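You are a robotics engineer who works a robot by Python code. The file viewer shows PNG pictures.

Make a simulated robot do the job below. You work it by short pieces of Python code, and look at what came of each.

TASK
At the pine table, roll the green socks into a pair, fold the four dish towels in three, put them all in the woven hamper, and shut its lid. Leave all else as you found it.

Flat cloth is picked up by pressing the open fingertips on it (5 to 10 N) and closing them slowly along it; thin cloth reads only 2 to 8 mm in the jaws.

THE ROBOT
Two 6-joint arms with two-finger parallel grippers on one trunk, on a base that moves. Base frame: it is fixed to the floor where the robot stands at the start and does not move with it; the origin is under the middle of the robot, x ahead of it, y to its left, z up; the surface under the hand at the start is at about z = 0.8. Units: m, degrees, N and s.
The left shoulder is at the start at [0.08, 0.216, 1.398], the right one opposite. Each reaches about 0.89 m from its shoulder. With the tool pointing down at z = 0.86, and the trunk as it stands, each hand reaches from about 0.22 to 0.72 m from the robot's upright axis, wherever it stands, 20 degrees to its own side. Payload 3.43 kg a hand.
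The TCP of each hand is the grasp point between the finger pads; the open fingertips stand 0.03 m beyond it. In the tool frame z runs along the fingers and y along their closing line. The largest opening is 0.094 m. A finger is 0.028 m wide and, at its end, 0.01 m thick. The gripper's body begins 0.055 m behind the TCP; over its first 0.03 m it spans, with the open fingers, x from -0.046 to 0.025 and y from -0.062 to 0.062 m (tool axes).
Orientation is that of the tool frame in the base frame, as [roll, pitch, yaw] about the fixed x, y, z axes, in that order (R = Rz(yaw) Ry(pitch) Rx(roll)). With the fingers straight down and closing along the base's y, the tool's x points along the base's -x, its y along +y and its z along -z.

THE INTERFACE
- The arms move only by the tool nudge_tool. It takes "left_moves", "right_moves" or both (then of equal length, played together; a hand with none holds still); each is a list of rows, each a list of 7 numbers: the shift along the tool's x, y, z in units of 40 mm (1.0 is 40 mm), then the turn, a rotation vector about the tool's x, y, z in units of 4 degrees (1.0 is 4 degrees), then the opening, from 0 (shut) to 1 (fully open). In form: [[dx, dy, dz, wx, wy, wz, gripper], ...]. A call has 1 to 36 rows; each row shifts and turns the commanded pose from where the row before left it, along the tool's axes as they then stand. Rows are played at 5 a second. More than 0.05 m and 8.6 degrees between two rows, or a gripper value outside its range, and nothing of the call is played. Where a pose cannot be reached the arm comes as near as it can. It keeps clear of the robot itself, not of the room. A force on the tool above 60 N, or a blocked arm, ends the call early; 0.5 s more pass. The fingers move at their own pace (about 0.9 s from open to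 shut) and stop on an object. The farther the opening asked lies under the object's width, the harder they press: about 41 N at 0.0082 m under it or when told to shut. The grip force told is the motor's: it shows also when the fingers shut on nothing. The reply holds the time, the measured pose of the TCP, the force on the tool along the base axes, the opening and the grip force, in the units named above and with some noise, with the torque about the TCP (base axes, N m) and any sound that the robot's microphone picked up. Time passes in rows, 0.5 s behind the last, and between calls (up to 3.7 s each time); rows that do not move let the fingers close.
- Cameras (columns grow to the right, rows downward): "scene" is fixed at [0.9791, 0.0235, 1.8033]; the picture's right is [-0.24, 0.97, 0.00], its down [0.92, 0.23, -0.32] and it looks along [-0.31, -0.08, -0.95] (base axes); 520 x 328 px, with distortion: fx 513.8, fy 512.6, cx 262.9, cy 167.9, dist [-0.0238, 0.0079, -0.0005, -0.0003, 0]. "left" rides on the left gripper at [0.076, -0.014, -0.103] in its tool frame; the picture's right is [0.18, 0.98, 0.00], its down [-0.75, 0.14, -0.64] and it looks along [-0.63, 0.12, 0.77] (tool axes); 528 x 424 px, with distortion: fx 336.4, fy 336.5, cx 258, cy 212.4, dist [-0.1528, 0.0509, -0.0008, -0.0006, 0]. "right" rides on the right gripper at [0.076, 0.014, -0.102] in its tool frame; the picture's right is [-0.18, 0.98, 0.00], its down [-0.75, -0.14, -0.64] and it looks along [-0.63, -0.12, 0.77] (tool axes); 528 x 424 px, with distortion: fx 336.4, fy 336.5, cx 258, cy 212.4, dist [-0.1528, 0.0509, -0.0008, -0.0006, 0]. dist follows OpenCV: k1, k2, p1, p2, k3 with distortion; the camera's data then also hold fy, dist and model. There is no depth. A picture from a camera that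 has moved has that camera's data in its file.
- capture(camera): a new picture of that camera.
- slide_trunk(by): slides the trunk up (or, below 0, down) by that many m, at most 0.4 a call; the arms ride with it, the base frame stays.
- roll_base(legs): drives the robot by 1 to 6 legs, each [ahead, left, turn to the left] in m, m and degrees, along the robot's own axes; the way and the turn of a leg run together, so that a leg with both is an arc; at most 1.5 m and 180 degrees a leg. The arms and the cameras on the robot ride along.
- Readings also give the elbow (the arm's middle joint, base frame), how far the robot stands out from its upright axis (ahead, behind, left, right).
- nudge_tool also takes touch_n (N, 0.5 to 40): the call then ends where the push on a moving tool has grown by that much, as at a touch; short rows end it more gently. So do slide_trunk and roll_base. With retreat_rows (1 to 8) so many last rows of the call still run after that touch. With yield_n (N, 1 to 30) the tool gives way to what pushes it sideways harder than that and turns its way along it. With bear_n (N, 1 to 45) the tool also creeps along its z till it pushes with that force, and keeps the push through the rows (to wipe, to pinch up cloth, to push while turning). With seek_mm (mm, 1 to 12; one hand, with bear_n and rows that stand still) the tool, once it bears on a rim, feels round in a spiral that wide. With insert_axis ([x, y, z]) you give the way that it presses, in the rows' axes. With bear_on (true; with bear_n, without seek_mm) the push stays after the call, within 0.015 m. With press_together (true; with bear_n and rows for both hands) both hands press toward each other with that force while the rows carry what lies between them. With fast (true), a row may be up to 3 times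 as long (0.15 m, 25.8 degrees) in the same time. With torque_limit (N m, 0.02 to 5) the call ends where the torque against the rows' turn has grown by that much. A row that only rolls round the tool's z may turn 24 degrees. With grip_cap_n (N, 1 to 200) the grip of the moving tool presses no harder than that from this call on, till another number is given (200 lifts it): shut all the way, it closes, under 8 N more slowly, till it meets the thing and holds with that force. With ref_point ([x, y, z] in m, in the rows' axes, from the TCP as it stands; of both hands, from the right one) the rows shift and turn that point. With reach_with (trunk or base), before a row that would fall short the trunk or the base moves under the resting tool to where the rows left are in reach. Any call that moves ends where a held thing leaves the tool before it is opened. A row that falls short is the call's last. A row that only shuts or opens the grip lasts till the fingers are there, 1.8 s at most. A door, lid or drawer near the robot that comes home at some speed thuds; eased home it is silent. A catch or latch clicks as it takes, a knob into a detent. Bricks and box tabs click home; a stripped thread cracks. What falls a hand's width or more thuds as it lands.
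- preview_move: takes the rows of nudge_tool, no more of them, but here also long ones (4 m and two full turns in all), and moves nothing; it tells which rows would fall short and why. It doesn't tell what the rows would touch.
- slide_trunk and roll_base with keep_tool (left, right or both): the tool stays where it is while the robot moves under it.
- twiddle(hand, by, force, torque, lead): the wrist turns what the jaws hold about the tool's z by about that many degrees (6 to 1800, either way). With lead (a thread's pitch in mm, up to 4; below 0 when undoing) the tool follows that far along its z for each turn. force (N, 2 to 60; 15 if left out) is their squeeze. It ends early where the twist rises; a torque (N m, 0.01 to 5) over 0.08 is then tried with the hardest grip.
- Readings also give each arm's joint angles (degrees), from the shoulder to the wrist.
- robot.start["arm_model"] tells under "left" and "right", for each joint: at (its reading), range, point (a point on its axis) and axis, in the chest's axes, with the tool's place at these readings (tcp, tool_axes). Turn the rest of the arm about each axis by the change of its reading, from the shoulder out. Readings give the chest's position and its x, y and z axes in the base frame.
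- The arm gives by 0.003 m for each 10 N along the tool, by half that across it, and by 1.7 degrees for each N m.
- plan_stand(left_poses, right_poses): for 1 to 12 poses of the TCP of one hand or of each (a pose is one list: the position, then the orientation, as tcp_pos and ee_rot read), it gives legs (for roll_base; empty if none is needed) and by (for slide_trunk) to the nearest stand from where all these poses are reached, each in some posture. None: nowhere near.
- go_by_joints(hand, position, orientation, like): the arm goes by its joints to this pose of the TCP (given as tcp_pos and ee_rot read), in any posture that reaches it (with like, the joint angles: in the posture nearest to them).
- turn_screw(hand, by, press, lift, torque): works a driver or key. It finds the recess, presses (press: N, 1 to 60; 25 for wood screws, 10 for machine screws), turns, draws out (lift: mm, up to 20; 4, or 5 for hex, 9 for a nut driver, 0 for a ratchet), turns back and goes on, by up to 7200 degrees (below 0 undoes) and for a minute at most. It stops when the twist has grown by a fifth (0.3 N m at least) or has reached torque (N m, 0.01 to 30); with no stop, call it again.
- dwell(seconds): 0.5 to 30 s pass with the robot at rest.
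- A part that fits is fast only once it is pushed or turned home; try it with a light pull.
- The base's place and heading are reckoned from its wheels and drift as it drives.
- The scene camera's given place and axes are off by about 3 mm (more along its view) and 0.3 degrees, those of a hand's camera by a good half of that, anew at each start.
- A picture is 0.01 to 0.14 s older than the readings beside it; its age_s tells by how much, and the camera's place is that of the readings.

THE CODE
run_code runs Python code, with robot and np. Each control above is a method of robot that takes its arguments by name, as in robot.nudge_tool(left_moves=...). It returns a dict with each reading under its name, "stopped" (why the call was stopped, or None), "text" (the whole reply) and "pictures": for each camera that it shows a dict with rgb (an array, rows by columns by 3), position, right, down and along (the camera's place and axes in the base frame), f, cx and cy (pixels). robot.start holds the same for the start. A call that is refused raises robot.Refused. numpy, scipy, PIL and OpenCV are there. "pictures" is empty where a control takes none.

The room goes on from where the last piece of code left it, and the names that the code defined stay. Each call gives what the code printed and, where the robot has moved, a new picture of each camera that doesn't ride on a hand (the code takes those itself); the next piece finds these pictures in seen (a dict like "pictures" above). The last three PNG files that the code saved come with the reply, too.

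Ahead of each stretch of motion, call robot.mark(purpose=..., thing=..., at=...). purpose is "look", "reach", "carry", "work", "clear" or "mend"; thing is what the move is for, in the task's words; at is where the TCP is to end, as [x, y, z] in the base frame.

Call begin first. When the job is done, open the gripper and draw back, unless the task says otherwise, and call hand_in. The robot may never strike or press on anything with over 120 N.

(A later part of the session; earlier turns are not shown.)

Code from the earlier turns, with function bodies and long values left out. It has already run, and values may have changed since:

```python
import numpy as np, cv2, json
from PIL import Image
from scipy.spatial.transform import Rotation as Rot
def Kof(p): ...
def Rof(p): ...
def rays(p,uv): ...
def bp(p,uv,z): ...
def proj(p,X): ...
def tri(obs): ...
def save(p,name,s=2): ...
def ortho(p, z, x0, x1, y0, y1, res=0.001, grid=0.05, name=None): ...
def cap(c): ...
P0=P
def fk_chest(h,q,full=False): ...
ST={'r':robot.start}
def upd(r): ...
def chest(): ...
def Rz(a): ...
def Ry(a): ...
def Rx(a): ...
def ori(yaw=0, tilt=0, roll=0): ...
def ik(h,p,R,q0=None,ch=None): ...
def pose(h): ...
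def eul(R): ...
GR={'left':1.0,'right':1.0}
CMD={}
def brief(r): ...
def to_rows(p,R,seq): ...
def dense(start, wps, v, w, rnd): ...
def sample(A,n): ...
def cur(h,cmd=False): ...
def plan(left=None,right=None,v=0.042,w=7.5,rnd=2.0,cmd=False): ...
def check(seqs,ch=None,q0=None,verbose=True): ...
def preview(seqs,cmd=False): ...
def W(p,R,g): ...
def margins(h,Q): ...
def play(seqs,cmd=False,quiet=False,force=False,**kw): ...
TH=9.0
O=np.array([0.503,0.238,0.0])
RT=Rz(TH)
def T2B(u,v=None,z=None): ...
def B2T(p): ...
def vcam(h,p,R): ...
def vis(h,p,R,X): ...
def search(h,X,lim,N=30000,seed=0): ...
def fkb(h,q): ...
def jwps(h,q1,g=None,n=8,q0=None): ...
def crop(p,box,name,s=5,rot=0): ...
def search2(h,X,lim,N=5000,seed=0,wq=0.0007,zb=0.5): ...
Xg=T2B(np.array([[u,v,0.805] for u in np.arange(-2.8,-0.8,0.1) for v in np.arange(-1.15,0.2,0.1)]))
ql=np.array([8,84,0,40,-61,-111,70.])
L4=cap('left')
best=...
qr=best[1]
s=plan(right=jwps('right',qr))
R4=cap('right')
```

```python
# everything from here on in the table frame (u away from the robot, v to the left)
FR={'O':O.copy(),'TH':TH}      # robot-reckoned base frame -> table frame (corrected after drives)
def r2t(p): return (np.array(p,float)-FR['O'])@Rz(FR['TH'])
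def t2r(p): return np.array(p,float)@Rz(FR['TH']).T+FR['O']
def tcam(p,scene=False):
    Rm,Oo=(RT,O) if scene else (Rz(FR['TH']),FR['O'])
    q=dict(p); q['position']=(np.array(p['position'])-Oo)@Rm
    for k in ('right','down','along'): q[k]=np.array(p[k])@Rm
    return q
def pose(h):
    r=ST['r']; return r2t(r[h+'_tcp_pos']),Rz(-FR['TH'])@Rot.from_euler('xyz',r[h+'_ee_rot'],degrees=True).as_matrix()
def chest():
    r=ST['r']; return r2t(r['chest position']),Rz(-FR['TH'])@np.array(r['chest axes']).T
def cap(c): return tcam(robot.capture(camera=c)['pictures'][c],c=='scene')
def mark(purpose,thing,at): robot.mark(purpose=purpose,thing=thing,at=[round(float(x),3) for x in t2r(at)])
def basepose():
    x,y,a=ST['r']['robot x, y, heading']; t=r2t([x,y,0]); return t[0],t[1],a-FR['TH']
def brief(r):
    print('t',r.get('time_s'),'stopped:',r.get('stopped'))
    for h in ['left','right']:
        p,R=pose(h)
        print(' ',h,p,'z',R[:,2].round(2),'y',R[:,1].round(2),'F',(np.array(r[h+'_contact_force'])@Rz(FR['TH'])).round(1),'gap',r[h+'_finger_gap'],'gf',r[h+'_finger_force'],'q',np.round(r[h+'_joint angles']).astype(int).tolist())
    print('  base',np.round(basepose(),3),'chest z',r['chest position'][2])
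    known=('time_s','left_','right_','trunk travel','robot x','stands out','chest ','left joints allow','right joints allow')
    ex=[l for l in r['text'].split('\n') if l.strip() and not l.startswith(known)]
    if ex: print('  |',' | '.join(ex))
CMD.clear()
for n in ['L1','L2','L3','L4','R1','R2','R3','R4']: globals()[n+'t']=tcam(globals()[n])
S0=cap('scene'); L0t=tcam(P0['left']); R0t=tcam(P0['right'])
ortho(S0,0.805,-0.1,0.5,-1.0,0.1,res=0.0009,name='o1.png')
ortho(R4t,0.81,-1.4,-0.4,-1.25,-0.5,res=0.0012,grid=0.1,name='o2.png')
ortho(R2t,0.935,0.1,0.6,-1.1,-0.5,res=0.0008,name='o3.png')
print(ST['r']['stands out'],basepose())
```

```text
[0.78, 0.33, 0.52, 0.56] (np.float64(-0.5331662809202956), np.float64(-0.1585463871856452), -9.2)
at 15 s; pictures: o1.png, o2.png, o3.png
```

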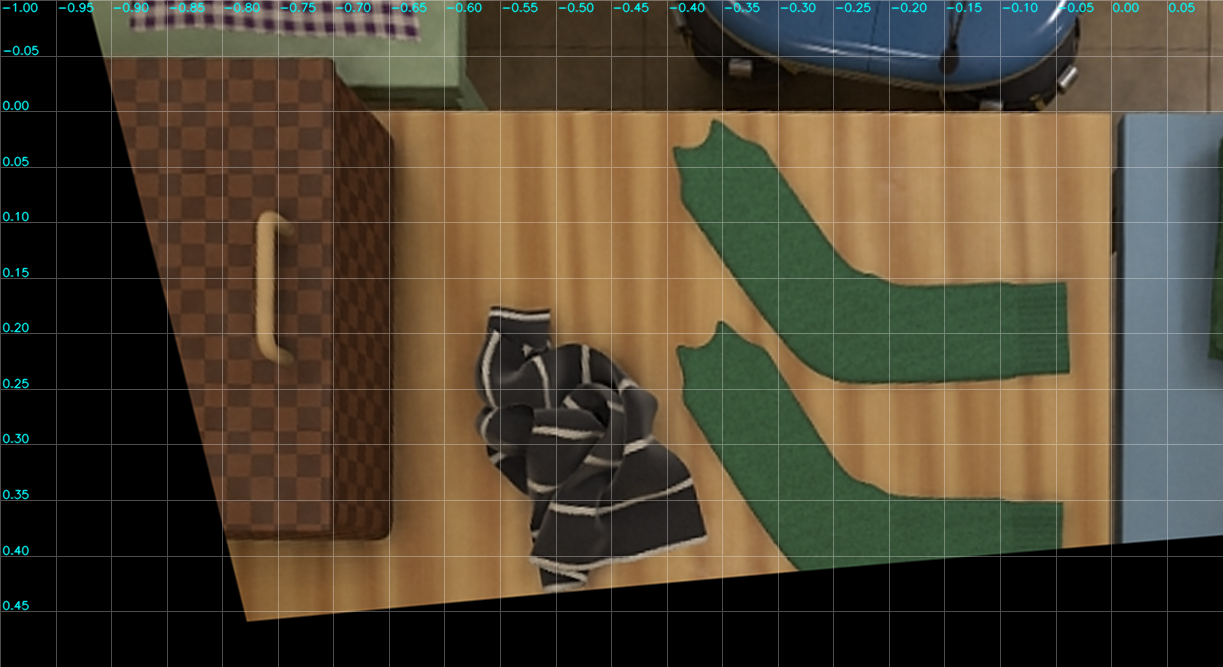

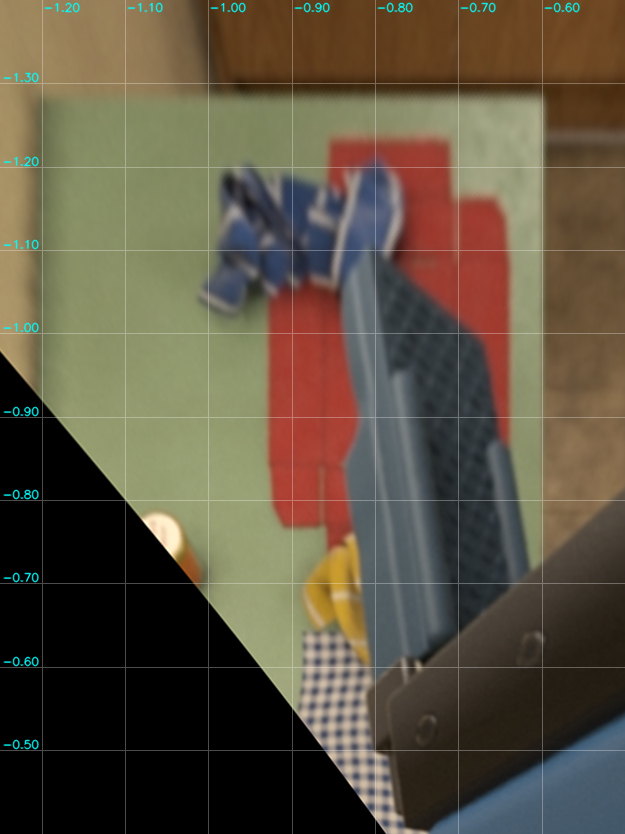

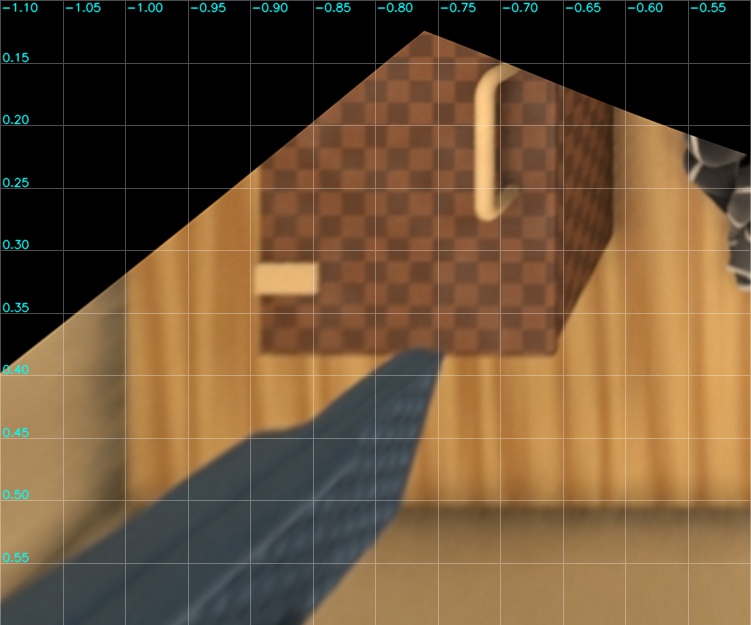

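```python
def chest_at(u,v,a,z=None):
    return np.array([u,v,chest()[0][2] if z is None else z]),Rz(a)
NOM={'left':[0,25,0,75,0,-100,0],'right':[0,25,0,75,0,-100,0]}
ortho(L2t,0.805,0.3,0.7,-0.45,0.05,res=0.0007,name='o1.png')
ortho(L1t,0.805,0.1,0.5,-0.35,0.05,res=0.0007,name='o2.png')
chn=chest_at(-0.26,-0.23,-9.2)
qL,e=ik('left',(0.392,-0.078,0.93),ori(0),NOM['left'],chn); print(qL,e)
print(ik('left',(0.392,-0.078,0.83),ori(0),NOM['left'],chn))
qR,e=ik('right',(0.232,-0.347,0.93),ori(-54.5),NOM['right'],chn); print(qR,e)
print(ik('right',(0.04,-0.35,0.88),ori(-54.5),NOM['right'],chn))
g0=0.05/0.094
s=plan(left=jwps('left',qL,g0,12),right=jwps('right',qR,g0,12))
check(s)
for a,b in list(zip(s['left'],s['right']))[::2]: print(a[0],b[0])
```

```text
[   4.0983   31.7738    0.       69.4013   -0.0008 -101.196     5.0957] 1.2803547200765672e-10
(array([  4.0982,  33.7519,   0.    ,  47.9226,  -0.0008, -81.6955,   5.0961]), np.float64(2.4098480231090492e-11))
[ -22.8427   18.2542    0.       90.9098    0.0075 -109.1798   68.1479] 7.886768796298244e-11
(array([ -31.6533,  -12.0089,    0.    ,  117.4671,    0.0098, -105.4727,   76.9586]), np.float64(1.135311864975926e-11))
left 33 rows; worst err 0.0000 at 32 qmin [   4.   32.    0.   41.  -61. -111.    5.] qmax [   8.   84.    0.   69.   -0. -101.   69.] end [   4.   32.    0.   69.   -0. -101.    5.]
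right 33 rows; worst err 0.0000 at 5 qmin [ -23.   18.    0.   91. -129. -111.   68.] qmax [  30.   59.    0.  100.    0. -109.  144.] end [ -23.   18.    0.   91.    0. -109.   68.]
[0.2204 0.2    1.4235] [-0.318  -0.7107  1.5045]
[0.2246 0.1953 1.4044] [-0.2889 -0.7266  1.4826]
[0.2315 0.1861 1.3691] [-0.2518 -0.7397  1.4543]
[0.2368 0.1755 1.3317] [-0.2116 -0.7464  1.4226]
[0.2399 0.1643 1.2945] [-0.1697 -0.7454  1.3875]
[0.2408 0.1522 1.2577] [-0.1281 -0.7361  1.3497]
[0.2392 0.1393 1.2209] [-0.0885 -0.7184  1.3095]
[0.2353 0.1256 1.1843] [-0.0518 -0.6928  1.2672]
[0.229  0.1113 1.1485] [-0.0196 -0.6592  1.2232]
[0.2204 0.0965 1.1138] [ 0.006  -0.6183  1.1786]
[0.2093 0.081  1.0797] [ 0.0237 -0.5717  1.1345]
[0.1957 0.065  1.0467] [ 0.0329 -0.5203  1.0912]
[0.1796 0.0485 1.015 ] [ 0.0331 -0.4656  1.0497]
[0.161  0.0317 0.9848] [ 0.0235 -0.4095  1.011 ]
[0.1402 0.0149 0.9567] [ 0.0039 -0.3533  0.9757]
[0.1236 0.0022 0.9366] [-0.0251 -0.2987  0.9446]
[ 0.1177 -0.0022  0.9298] [-0.0414 -0.2718  0.9298]
at 15 s; pictures: o1.png, o2.png
```

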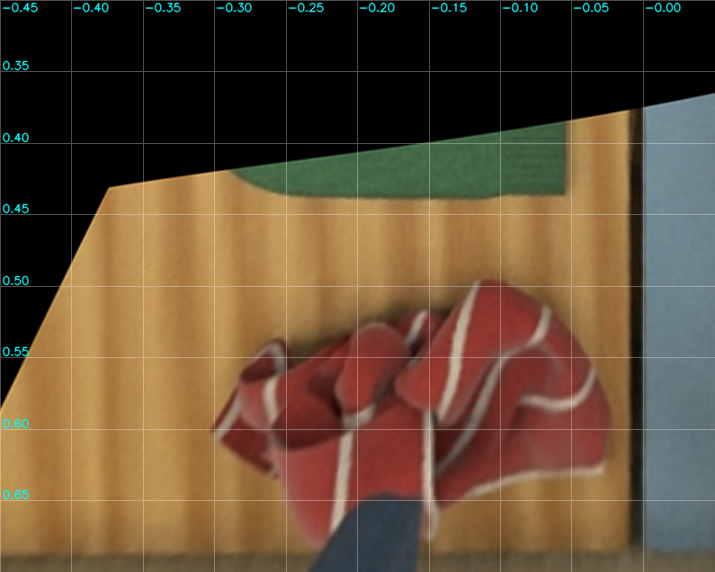

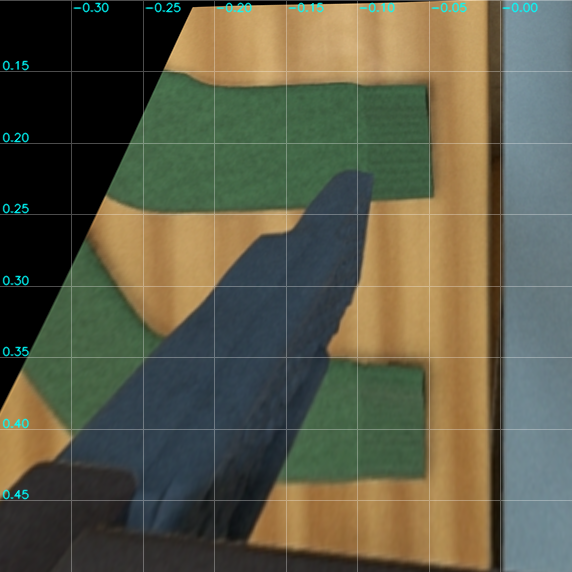

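```python
mark('reach','the far green sock',(0.392,-0.078,0.93))
r=play(s)
S1=cap('scene')
def drive_to(u,v,a,**kw):
    u0,v0,a0=basepose(); th=(a-a0+180)%360-180
    d=Rz(-(a0+th/2))@np.array([u-u0,v-v0,0]); t=np.radians(th)
    if abs(t)>1e-3: d=d*(t/2)/np.sin(t/2)
    r=upd(robot.roll_base(legs=[[float(d[0]),float(d[1]),float(th)]],**kw)); CMD.clear(); brief(r); return r
r=drive_to(-0.26,-0.23,-9.2)
L5=cap('left');R5=cap('right');S5=cap('scene'); save(L5,'l.png'); save(R5,'r.png'); save(S5,'s.png')
```

```text
t 22.3 stopped: None
  left [ 0.1185 -0.0012  0.9289] z [-0.  0. -1.] y [-0.01  1.    0.  ] F [ 1.4 -1.4  0.4] gap 0.0499 gf 0.1 q [4, 32, 0, 69, 0, -101, 5]
  right [-0.042  -0.2703  0.9298] z [-0.  0. -1.] y [ 0.81  0.58 -0.  ] F [-1.3 -2.3  0.6] gap 0.0499 gf 0.1 q [-23, 18, 0, 91, 0, -109, 68]
  base [-0.533 -0.159 -9.2  ] chest z 1.398
t 25.7 stopped: None
  left [ 0.3889 -0.0734  0.93  ] z [-0.  0. -1.] y [-0.01  1.    0.  ] F [ 0.8 -1.8 -0.3] gap 0.0499 gf 0.0 q [4, 32, 0, 69, 0, -101, 6]
  right [ 0.2277 -0.3425  0.9307] z [-0.  0. -1.] y [ 0.82  0.58 -0.  ] F [-1.6  0.7 -0.9] gap 0.0499 gf 0.0 q [-23, 18, 0, 91, 0, -109, 68]
  base [-0.261 -0.227 -9.4  ] chest z 1.398
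at 26 s; pictures: scene, l.png, r.png, s.png
```

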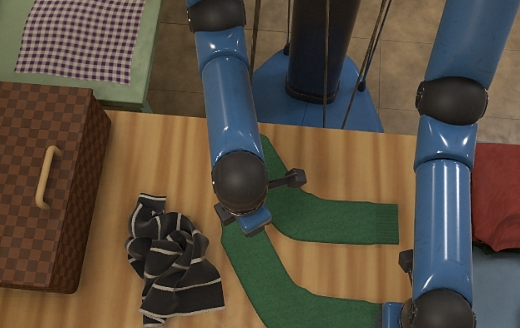

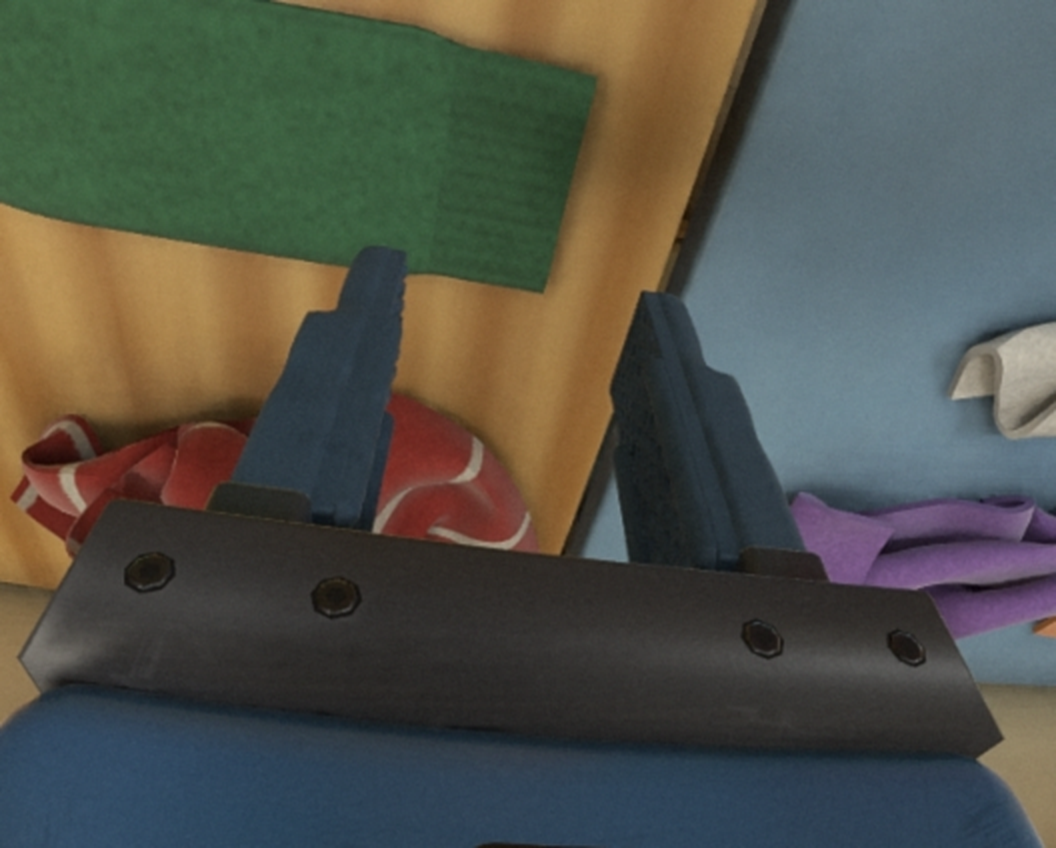

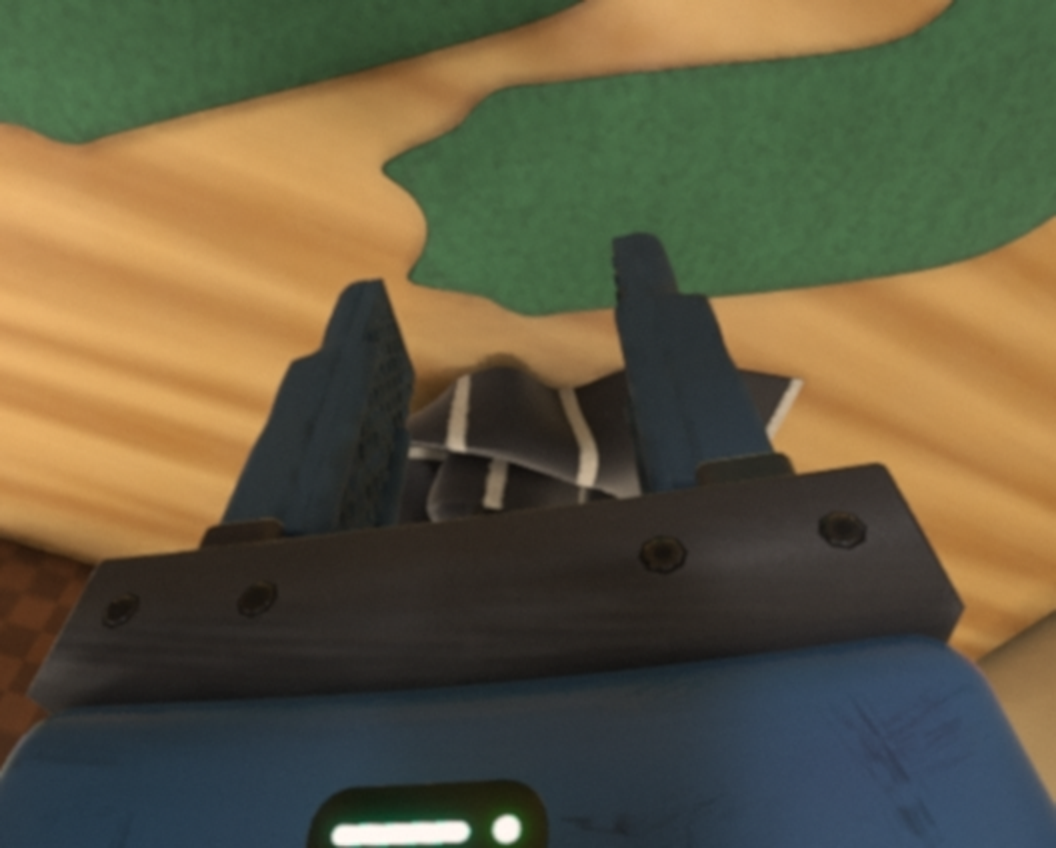

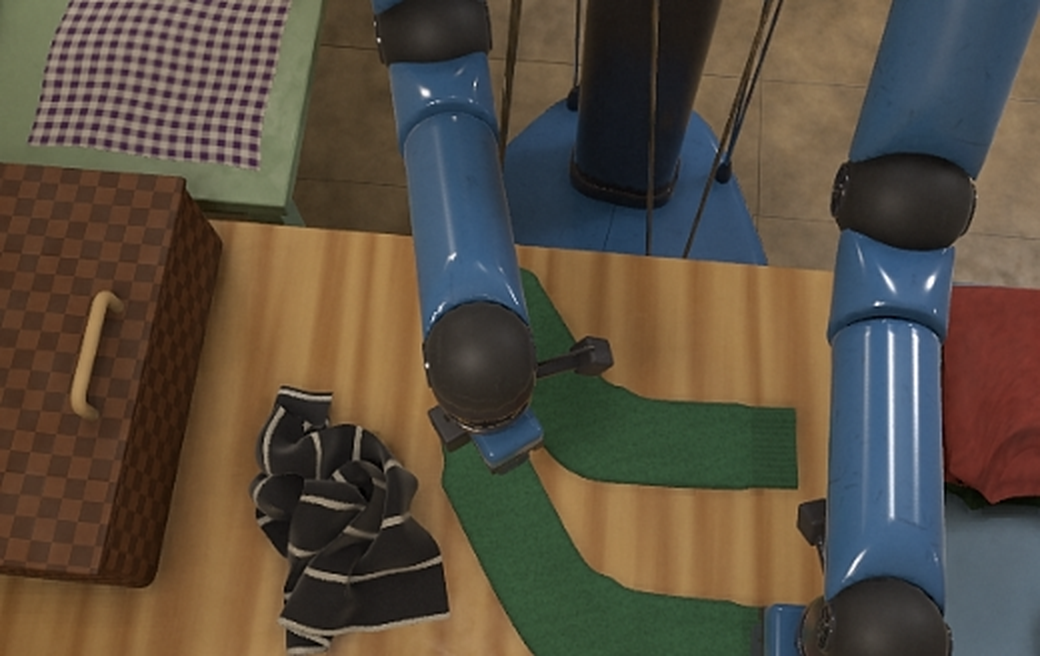

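```python
for z in (0.80,0.81):
    print('z',z)
    print('toe R5',bp(R5,np.array([(383,168),(408,277),(427,222)])/2,z)[:,:2].ravel(),' S0',bp(S0,np.array([(484,416),(441,435),(466,436)])/2,z)[:,:2].ravel())
    print('cuff L5',bp(L5,np.array([(598,76),(545,293)])/2,z)[:,:2].ravel(),' L1',bp(L1t,np.array([(383,416),(389,488)])/2,z)[:,:2].ravel(),' S0',bp(S0,np.array([(790,610)])/2,z)[:,:2].ravel())
    print('toe R1',bp(R1t,np.array([(806,270)])/2,z)[:,:2].ravel())
print(tri([(L5,(545/2,293/2)),(L1t,(389/2,488/2))]),tri([(L5,(545/2,293/2)),(L2t,(406/2,62/2))]))
print(tri([(L1t,(361/2,128/2)),(L0t,(364/2,298/2))]),tri([(L1t,(379/2,264/2)),(L0t,(387/2,423/2))]))
print(tri([(R5,(802/2,380/2)),(R2t,(720/2,62/2))]),tri([(S0,(450/2,616/2)),(R2t,(720/2,62/2))]))
a=ortho(R5,0.805,0.1,0.45,-0.5,-0.15,res=0.0005,name='o1.png')
a=ortho(L5,0.805,0.3,0.65,-0.3,0.05,res=0.0005,name='o2.png')
```

```text
z 0.8
toe R5 [ 0.1855 -0.3623  0.2079 -0.399   0.2068 -0.375 ]  S0 [ 0.1884 -0.3504  0.2116 -0.3912  0.2104 -0.3662]
cuff L5 [ 0.3539 -0.0527  0.4356 -0.0523]  L1 [ 0.3619 -0.0533  0.4397 -0.0542]  S0 [ 0.3519 -0.0423]
toe R1 [ 0.1872 -0.3645]
z 0.81
toe R5 [ 0.186  -0.3585  0.2074 -0.3936  0.2063 -0.3706]  S0 [ 0.1909 -0.3497  0.2139 -0.3901  0.2127 -0.3654]
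cuff L5 [ 0.3521 -0.0542  0.4304 -0.0538]  L1 [ 0.3521 -0.0511  0.4276 -0.052 ]  S0 [ 0.3527 -0.0447]
toe R1 [ 0.1795 -0.3674]
(array([ 0.4327, -0.0531,  0.8057]), [0.00010341782988553882, 0.00010341782988551181]) (array([ 0.432 , -0.0533,  0.809 ]), [0.0010095572665841262, 0.0010095572665842366])
(array([ 0.1582, -0.05  ,  0.8087]), [0.00036634409236987016, 0.0003663440923698985]) (array([ 0.2376, -0.0467,  0.8047]), [0.00014128981298251704, 0.00014128981298252837])
(array([ 0.3866, -0.3756,  0.794 ]), [0.0017667801291373136, 0.0017667801291373231]) (array([ 0.3871, -0.3692,  0.7927]), [0.006242384605911642, 0.006242384605911714])
at 26 s; pictures: o1.png, o2.png
```

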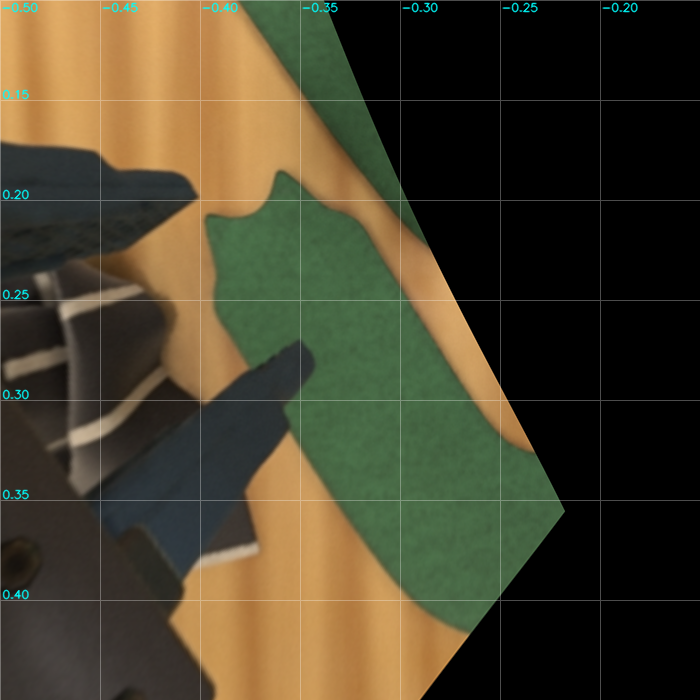

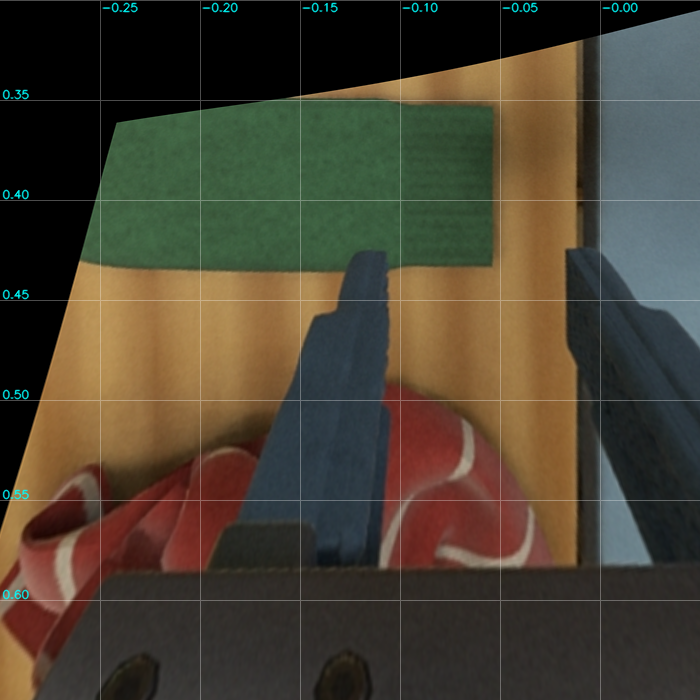

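```python
SOFF=np.array([-0.001,-0.009,0])
def cap(c):
    p=tcam(robot.capture(camera=c)['pictures'][c],c=='scene')
    if c=='scene': p['position']=p['position']+SOFF
    return p
S0['position']=S0['position']+SOFF
def hd(a): return np.array([np.cos(np.radians(a)),np.sin(np.radians(a)),0])
def still(h,n,g=None,cmd=False):
    p,R,g0=cur(h,cmd); return [(p,R,g0 if g is None else g)]*n
pL=np.array([0.393,-0.091,0.846]); pR=np.array([0.240,-0.351,0.846])
mark('reach','the far green sock',pR)
s=plan(left=[W(pL+[0,0,0.03],ori(0),g0),W(pL,ori(0),g0)],right=[W(pR+[0,0,0.03],ori(-56),g0),W(pR,ori(-56),g0)],v=0.025)
r=play(s)
r=upd(robot.nudge_tool(left_moves=[[0,0,0,0,0,0,g0]]*9,right_moves=[[0,0,0,0,0,0,g0]]*9,bear_n=7)); CMD.clear(); brief(r)
print(r['text'])
L=cap('left');R=cap('right'); save(L,'l.png'); save(R,'r.png')
```

```text
t 27.5 stopped: None
  left [ 0.3936 -0.0919  0.8451] z [ 0.  0. -1.] y [0. 1. 0.] F [ 1.8 -0.5  0.8] gap 0.0499 gf 0.0 q [2, 34, 0, 50, 0, -84, 7]
  right [ 0.2409 -0.3516  0.8455] z [-0.  0. -1.] y [ 0.83  0.56 -0.  ] F [-0.  -0.3  1. ] gap 0.0499 gf 0.0 q [-22, 19, 0, 75, 0, -94, 68]
  base [-0.261 -0.227 -9.5  ] chest z 1.398
t 29.8 stopped: None
  left [ 0.3939 -0.0918  0.8332] z [ 0.    0.01 -1.  ] y [0.   1.   0.01] F [ 0.1 -0.7  6.1] gap 0.0499 gf 0.0 q [2, 35, 0, 46, 0, -81, 7]
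  right [ 0.241  -0.3518  0.8331] z [-0.  0. -1.] y [0.83 0.56 0.  ] F [ 0.  -0.6  2.4] gap 0.0499 gf 0.0 q [-22, 19, 0, 72, 0, -92, 68]
  base [-0.261 -0.227 -9.4  ] chest z 1.3981
time_s: 29.8
left_tcp_pos: [0.9064, 0.2089, 0.8332]
left_ee_rot: [179.7, 0.1, -171.1]
left_contact_force: [0.2, -0.7, 6.1]
left_mean force: [1.08, -0.91, 2.45]
left_wrist_torque: [0.15, 0.11, 0.08]
left_finger_gap: 0.0499
left_finger_force: 0.0
left_joint angles: [2.3, 35.2, 0.0, 46.1, -0.3, -81.2, 6.9]
left_elbow: [0.598, 0.197, 1.123]
right_tcp_pos: [0.7961, -0.0718, 0.8331]
right_ee_rot: [180.0, -0.3, 133.1]
right_contact_force: [0.1, -0.6, 2.4]
right_mean force: [-0.18, -1.11, 1.38]
right_wrist_torque: [0.22, 0.09, 0.39]
right_finger_gap: 0.0499
right_finger_force: 0.0
right_joint angles: [-21.5, 19.0, 0.0, 72.4, 0.2, -91.5, 68.1]
right_elbow: [0.5, -0.188, 1.068]
left joints allow a turn about the tool's z of: [180.0, -160.0]
right joints allow a turn about the tool's z of: [100.0, -240.0]
trunk travel left (down, up): [-0.73, 0.11]
robot x, y, heading: [0.2808, -0.0267, -0.4]
stands out: [0.67, 0.39, 0.33, 0.33]
chest position: [0.2784, -0.027, 1.3981]
chest axes: [[1.0, -0.0044, 0.0003], [0.0044, 1.0, 0.0001], [-0.0003, -0.0001, 1.0]]
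at 30 s; pictures: scene, l.png, r.png
```

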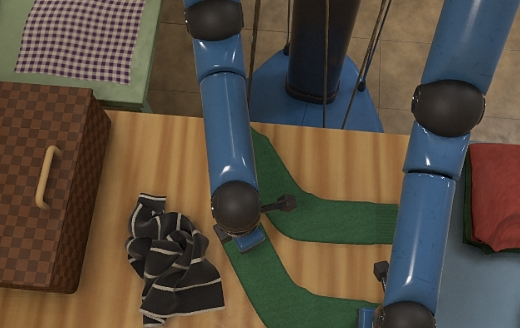

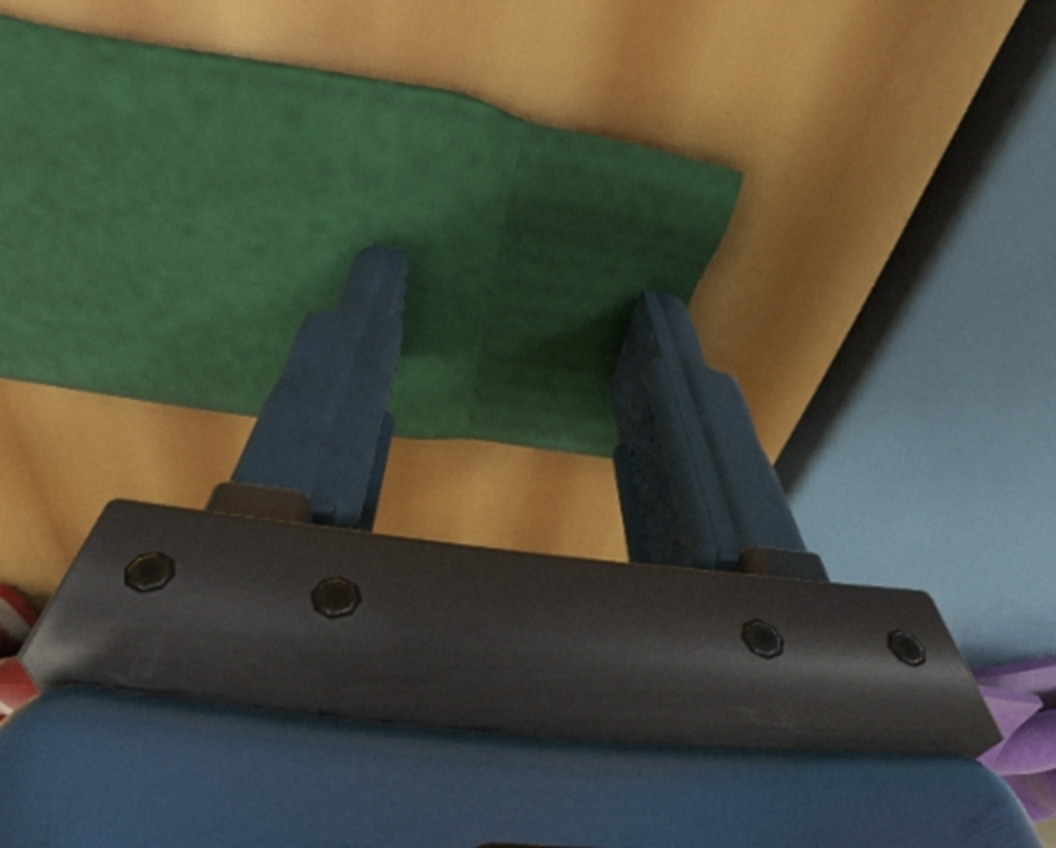

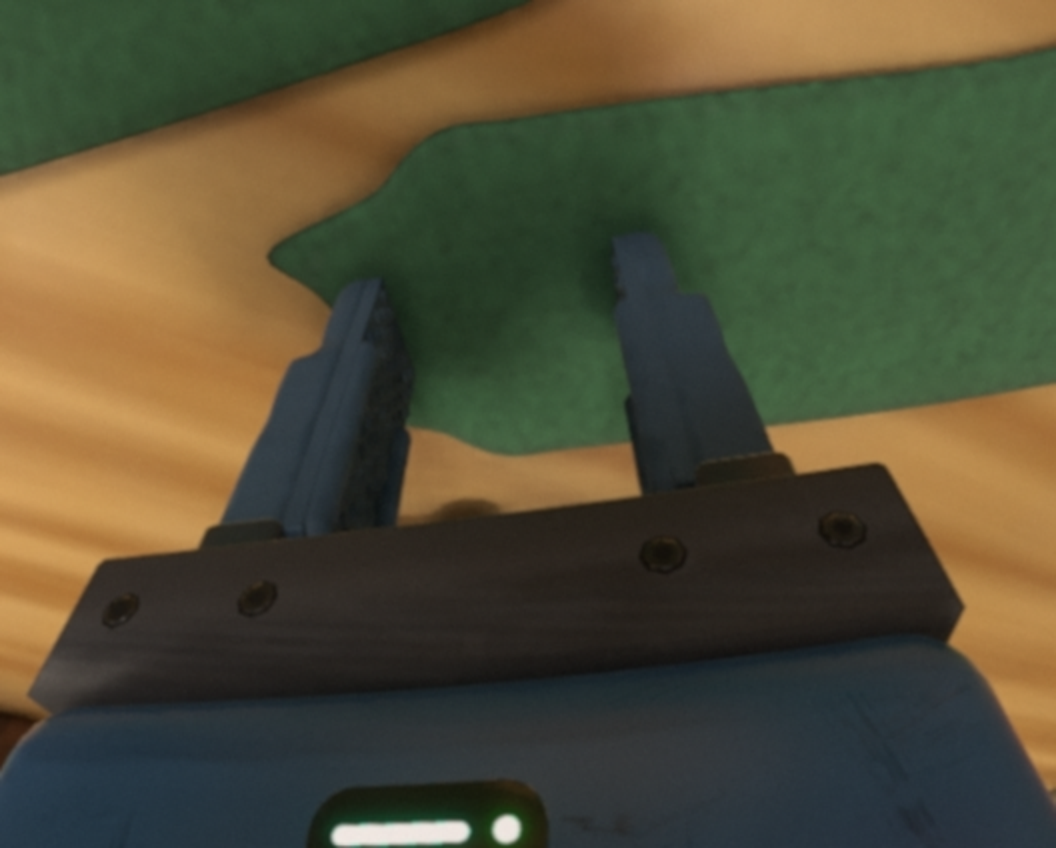

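```python
def pinch_rows(g,shift_y=0.0,n=9,pre=4,post=3):
    rows=[[0,0,0,0,0,0,g]]*pre
    for i in range(1,n+1): rows.append([0,shift_y/n/0.04,0,0,0,0,g*(1-i/n)])
    return rows+[[0,0,0,0,0,0,0]]*post
mark('work','pinch the far green sock',(0.26,-0.337,0.833))
r=upd(robot.nudge_tool(left_moves=pinch_rows(g0,-0.022),right_moves=pinch_rows(g0,0.022),bear_n=7)); CMD.clear(); GR.update(left=0,right=0); brief(r)
L=cap('left');R=cap('right'); save(L,'l.png'); save(R,'r.png')
```

```text
t 33.1 stopped: None
  left [ 0.3938 -0.1126  0.8329] z [-0.    0.01 -1.  ] y [-0.    1.    0.01] F [0.3 3.3 7.8] gap 0.0055 gf 5.4 q [0, 36, 0, 44, 0, -80, 9]
  right [ 0.2581 -0.3395  0.8322] z [ 0. -0. -1.] y [0.83 0.56 0.  ] F [-1.4 -3.5  4.5] gap 0.0032 gf 40.8 q [-23, 23, 0, 67, 0, -89, 69]
  base [-0.261 -0.227 -9.4  ] chest z 1.398
at 33 s; pictures: scene, l.png, r.png
```

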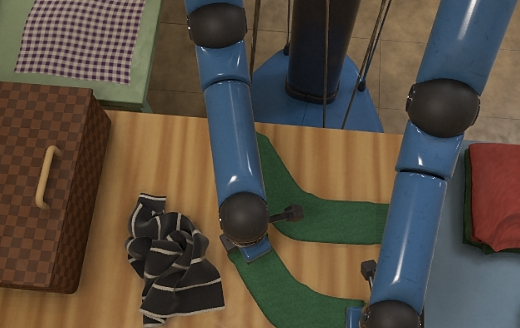

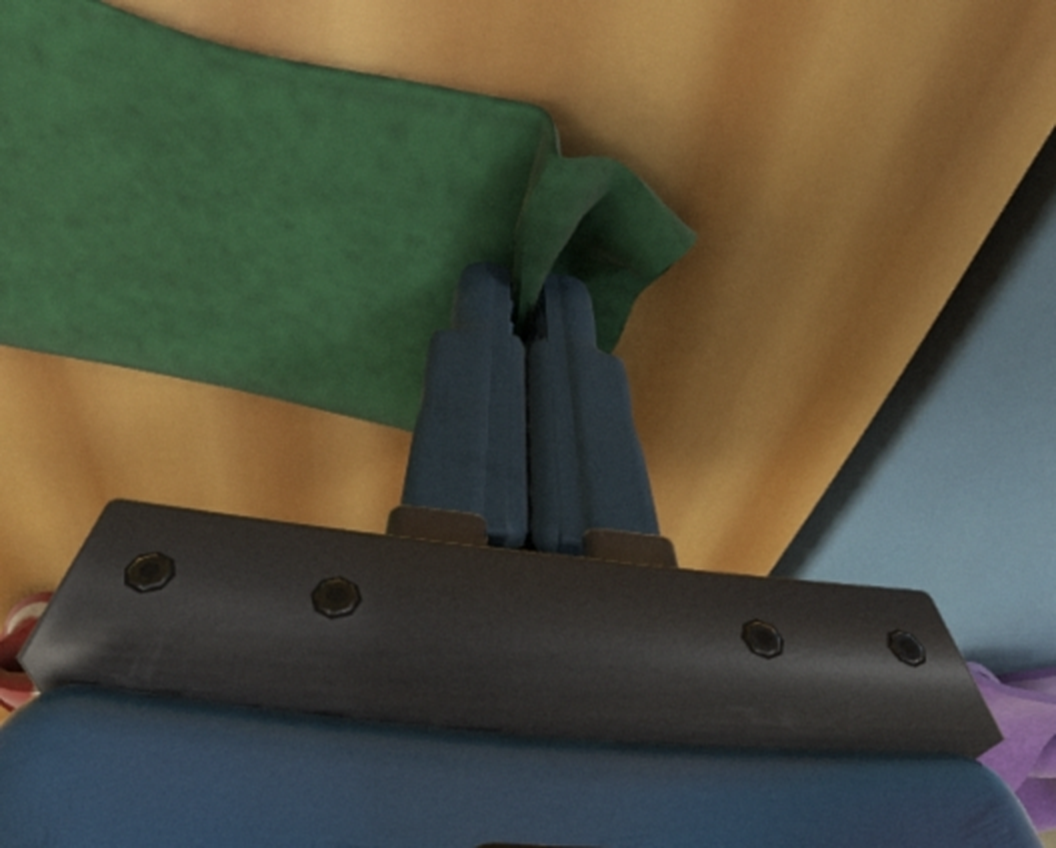

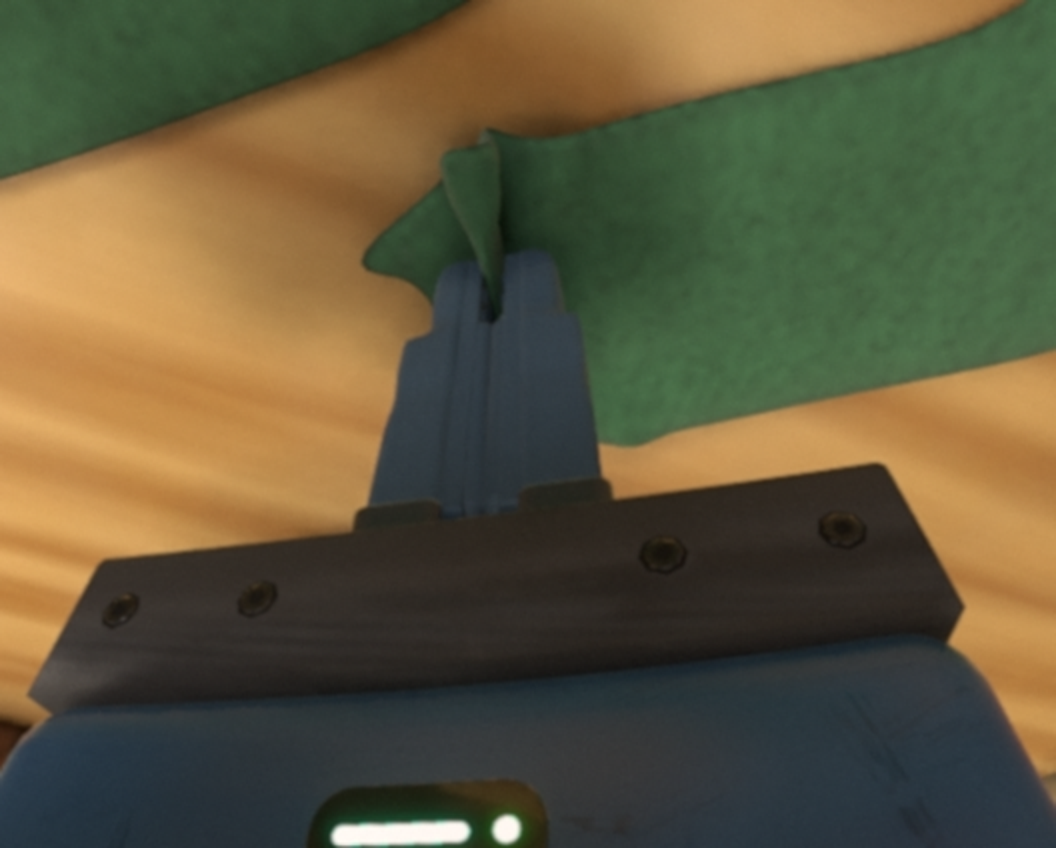

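```python
pl,Rl=pose('left'); pr,Rr=pose('right')
tl=np.array([0.201,-0.108,0.845]); tr=np.array([0.0787,-0.3428,0.845])
up=np.array([0,0,1.])
def z_(p,z): q=np.array(p,float).copy(); q[2]=z; return q
mark('carry','the far green sock onto the near one',tr)
s=plan(left=[W(z_(pl,0.836),Rl,0),W(z_(pl+(tl-pl)*0.1,0.872),Rl,0),W(z_(pl+(tl-pl)*0.9,0.872),Rz(3.3)@Rl,0),W(z_(tl,0.858),Rz(3.3)@Rl,0)],
       right=[W(z_(pr,0.836),Rr,0),W(z_(pr+(tr-pr)*0.1,0.872),Rr,0),W(z_(pr+(tr-pr)*0.9,0.872),Rz(3.3)@Rr,0),W(z_(tr,0.858),Rz(3.3)@Rr,0)],v=0.018)
r=play(s)
L=cap('left');R=cap('right');S=cap('scene'); save(L,'l.png'); save(R,'r.png'); save(S,'s.png')
```

```text
t 36.7 stopped: None
  left [ 0.2017 -0.1082  0.8544] z [ 0.  0. -1.] y [-0.05  1.    0.  ] F [ 1.5 -0.8  1.3] gap 0.0032 gf 41.0 q [-4, 1, 0, 100, 0, -101, 16]
  right [ 0.0797 -0.3431  0.8559] z [-0. -0. -1.] y [ 0.8  0.6 -0. ] F [ 0.4 -1.6  0.7] gap 0.0032 gf 41.1 q [-29, -6, 0, 107, 0, -102, 73]
  base [-0.261 -0.227 -9.5  ] chest z 1.398
at 37 s; pictures: scene, l.png, r.png, s.png
```

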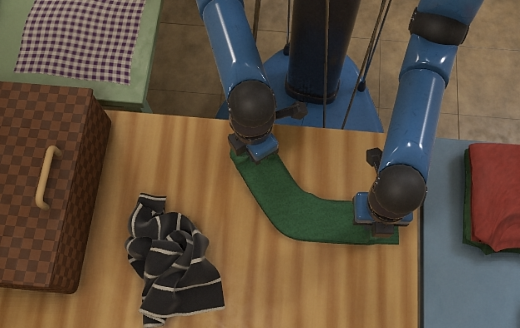

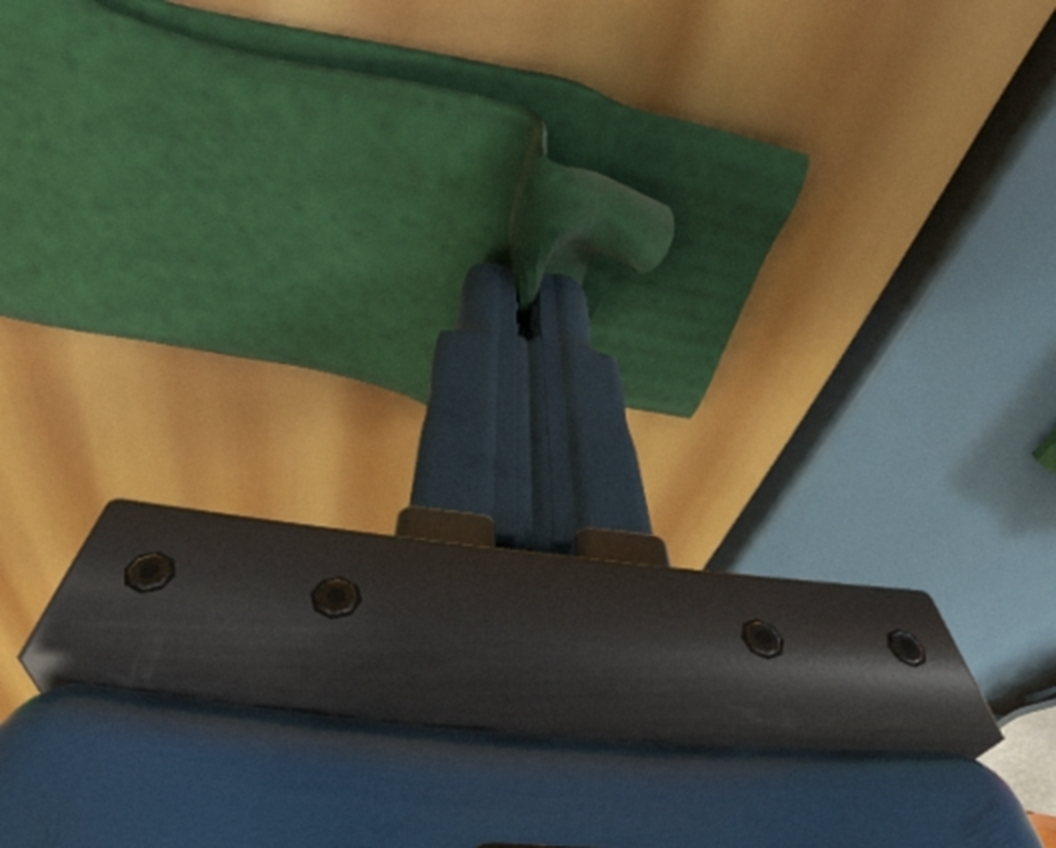

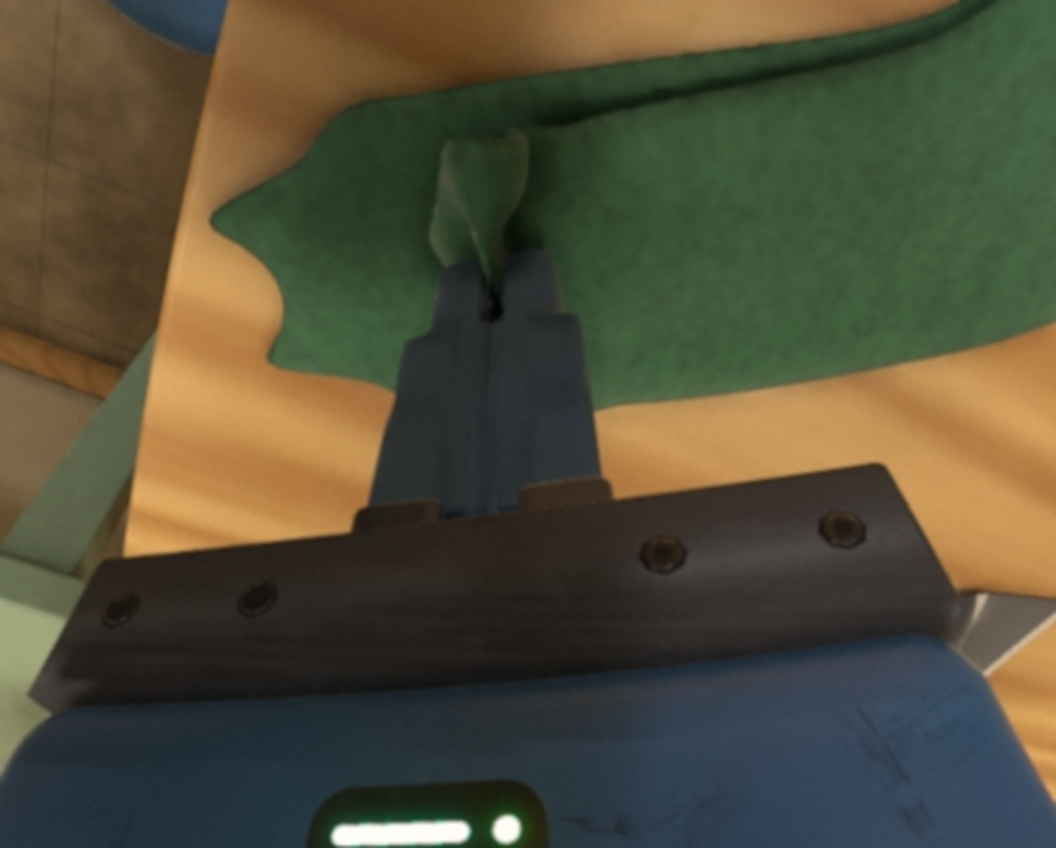

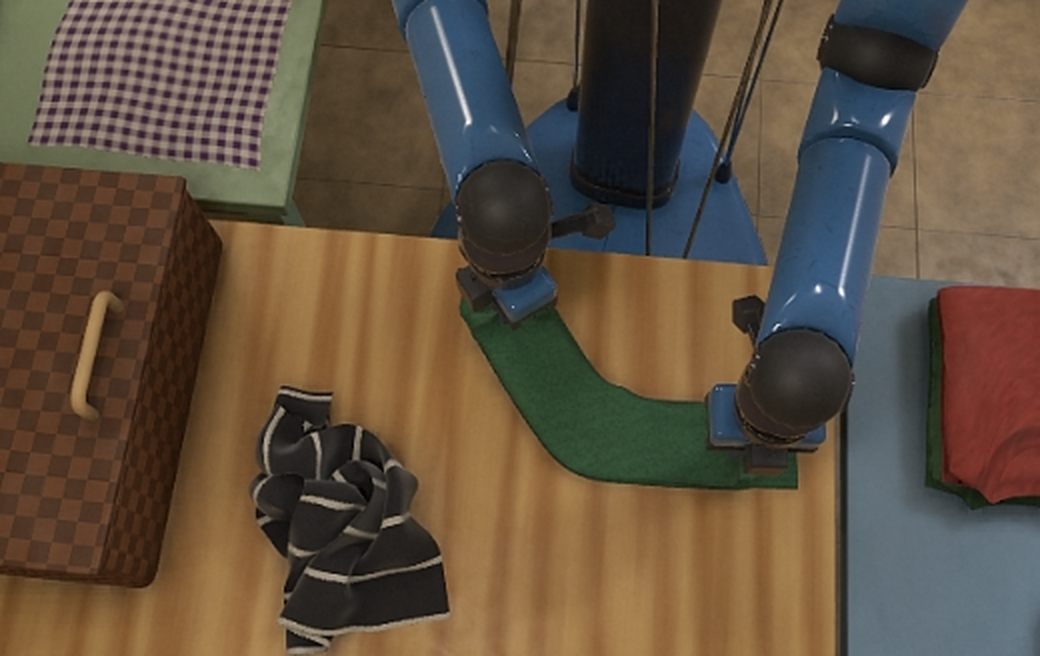

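```python
pl,Rl=pose('left'); pr,Rr=pose('right')
yl=Rl[:,1]; yr=Rr[:,1]
s=plan(left=[W(z_(tl+0.005*yl,0.853),Rl,0),W(z_(tl,0.838),Rl,0)],right=[W(z_(tr-0.005*yr,0.853),Rr,0),W(z_(tr,0.838),Rr,0)],v=0.01,rnd=1)
r=play(s)
def open_rows(g,shift_y=0.0,n=8,pre=3,post=1):
    rows=[[0,0,0,0,0,0,0]]*pre
    for i in range(1,n+1): rows.append([0,shift_y/n/0.04,0,0,0,0,0.035+(g-0.035)*i/n])
    return rows+[[0,0,0,0,0,0,g]]*post
mark('work','smooth the green sock flat',tr)
r=upd(robot.nudge_tool(left_moves=open_rows(g0,0.023),right_moves=open_rows(g0,-0.023),bear_n=4)); CMD.clear(); GR.update(left=g0,right=g0); brief(r)
L=cap('left');R=cap('right'); save(L,'l.png'); save(R,'r.png')
```

```text
t 37.8 stopped: None
  left [ 0.2008 -0.1083  0.8382] z [ 0.  0. -1.] y [-0.05  1.    0.  ] F [ 1.8 -0.6  2.5] gap 0.0032 gf 40.7 q [-4, 0, 0, 98, 0, -98, 16]
  right [ 0.0784 -0.3431  0.8375] z [-0. -0. -1.] y [ 0.8  0.6 -0. ] F [-1.1 -2.2  1. ] gap 0.0032 gf 41.1 q [-29, -6, 0, 104, 0, -98, 73]
  base [-0.261 -0.227 -9.5  ] chest z 1.3981
t 40.6 stopped: None
  left [ 0.1987 -0.0856  0.8355] z [-0. -0. -1.] y [-0.06  1.    0.  ] F [ 2.3 -4.   2.6] gap 0.0499 gf 0.1 q [0, 0, 0, 98, 0, -98, 13]
  right [ 0.0604 -0.3568  0.8345] z [ 0.    0.01 -1.  ] y [0.79 0.61 0.01] F [2.7 1.5 3. ] gap 0.0496 gf 0.0 q [-28, -10, 0, 107, 0, -97, 71]
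  base [-0.261 -0.227 -9.5  ] chest z 1.398
at 41 s; pictures: scene, l.png, r.png
```

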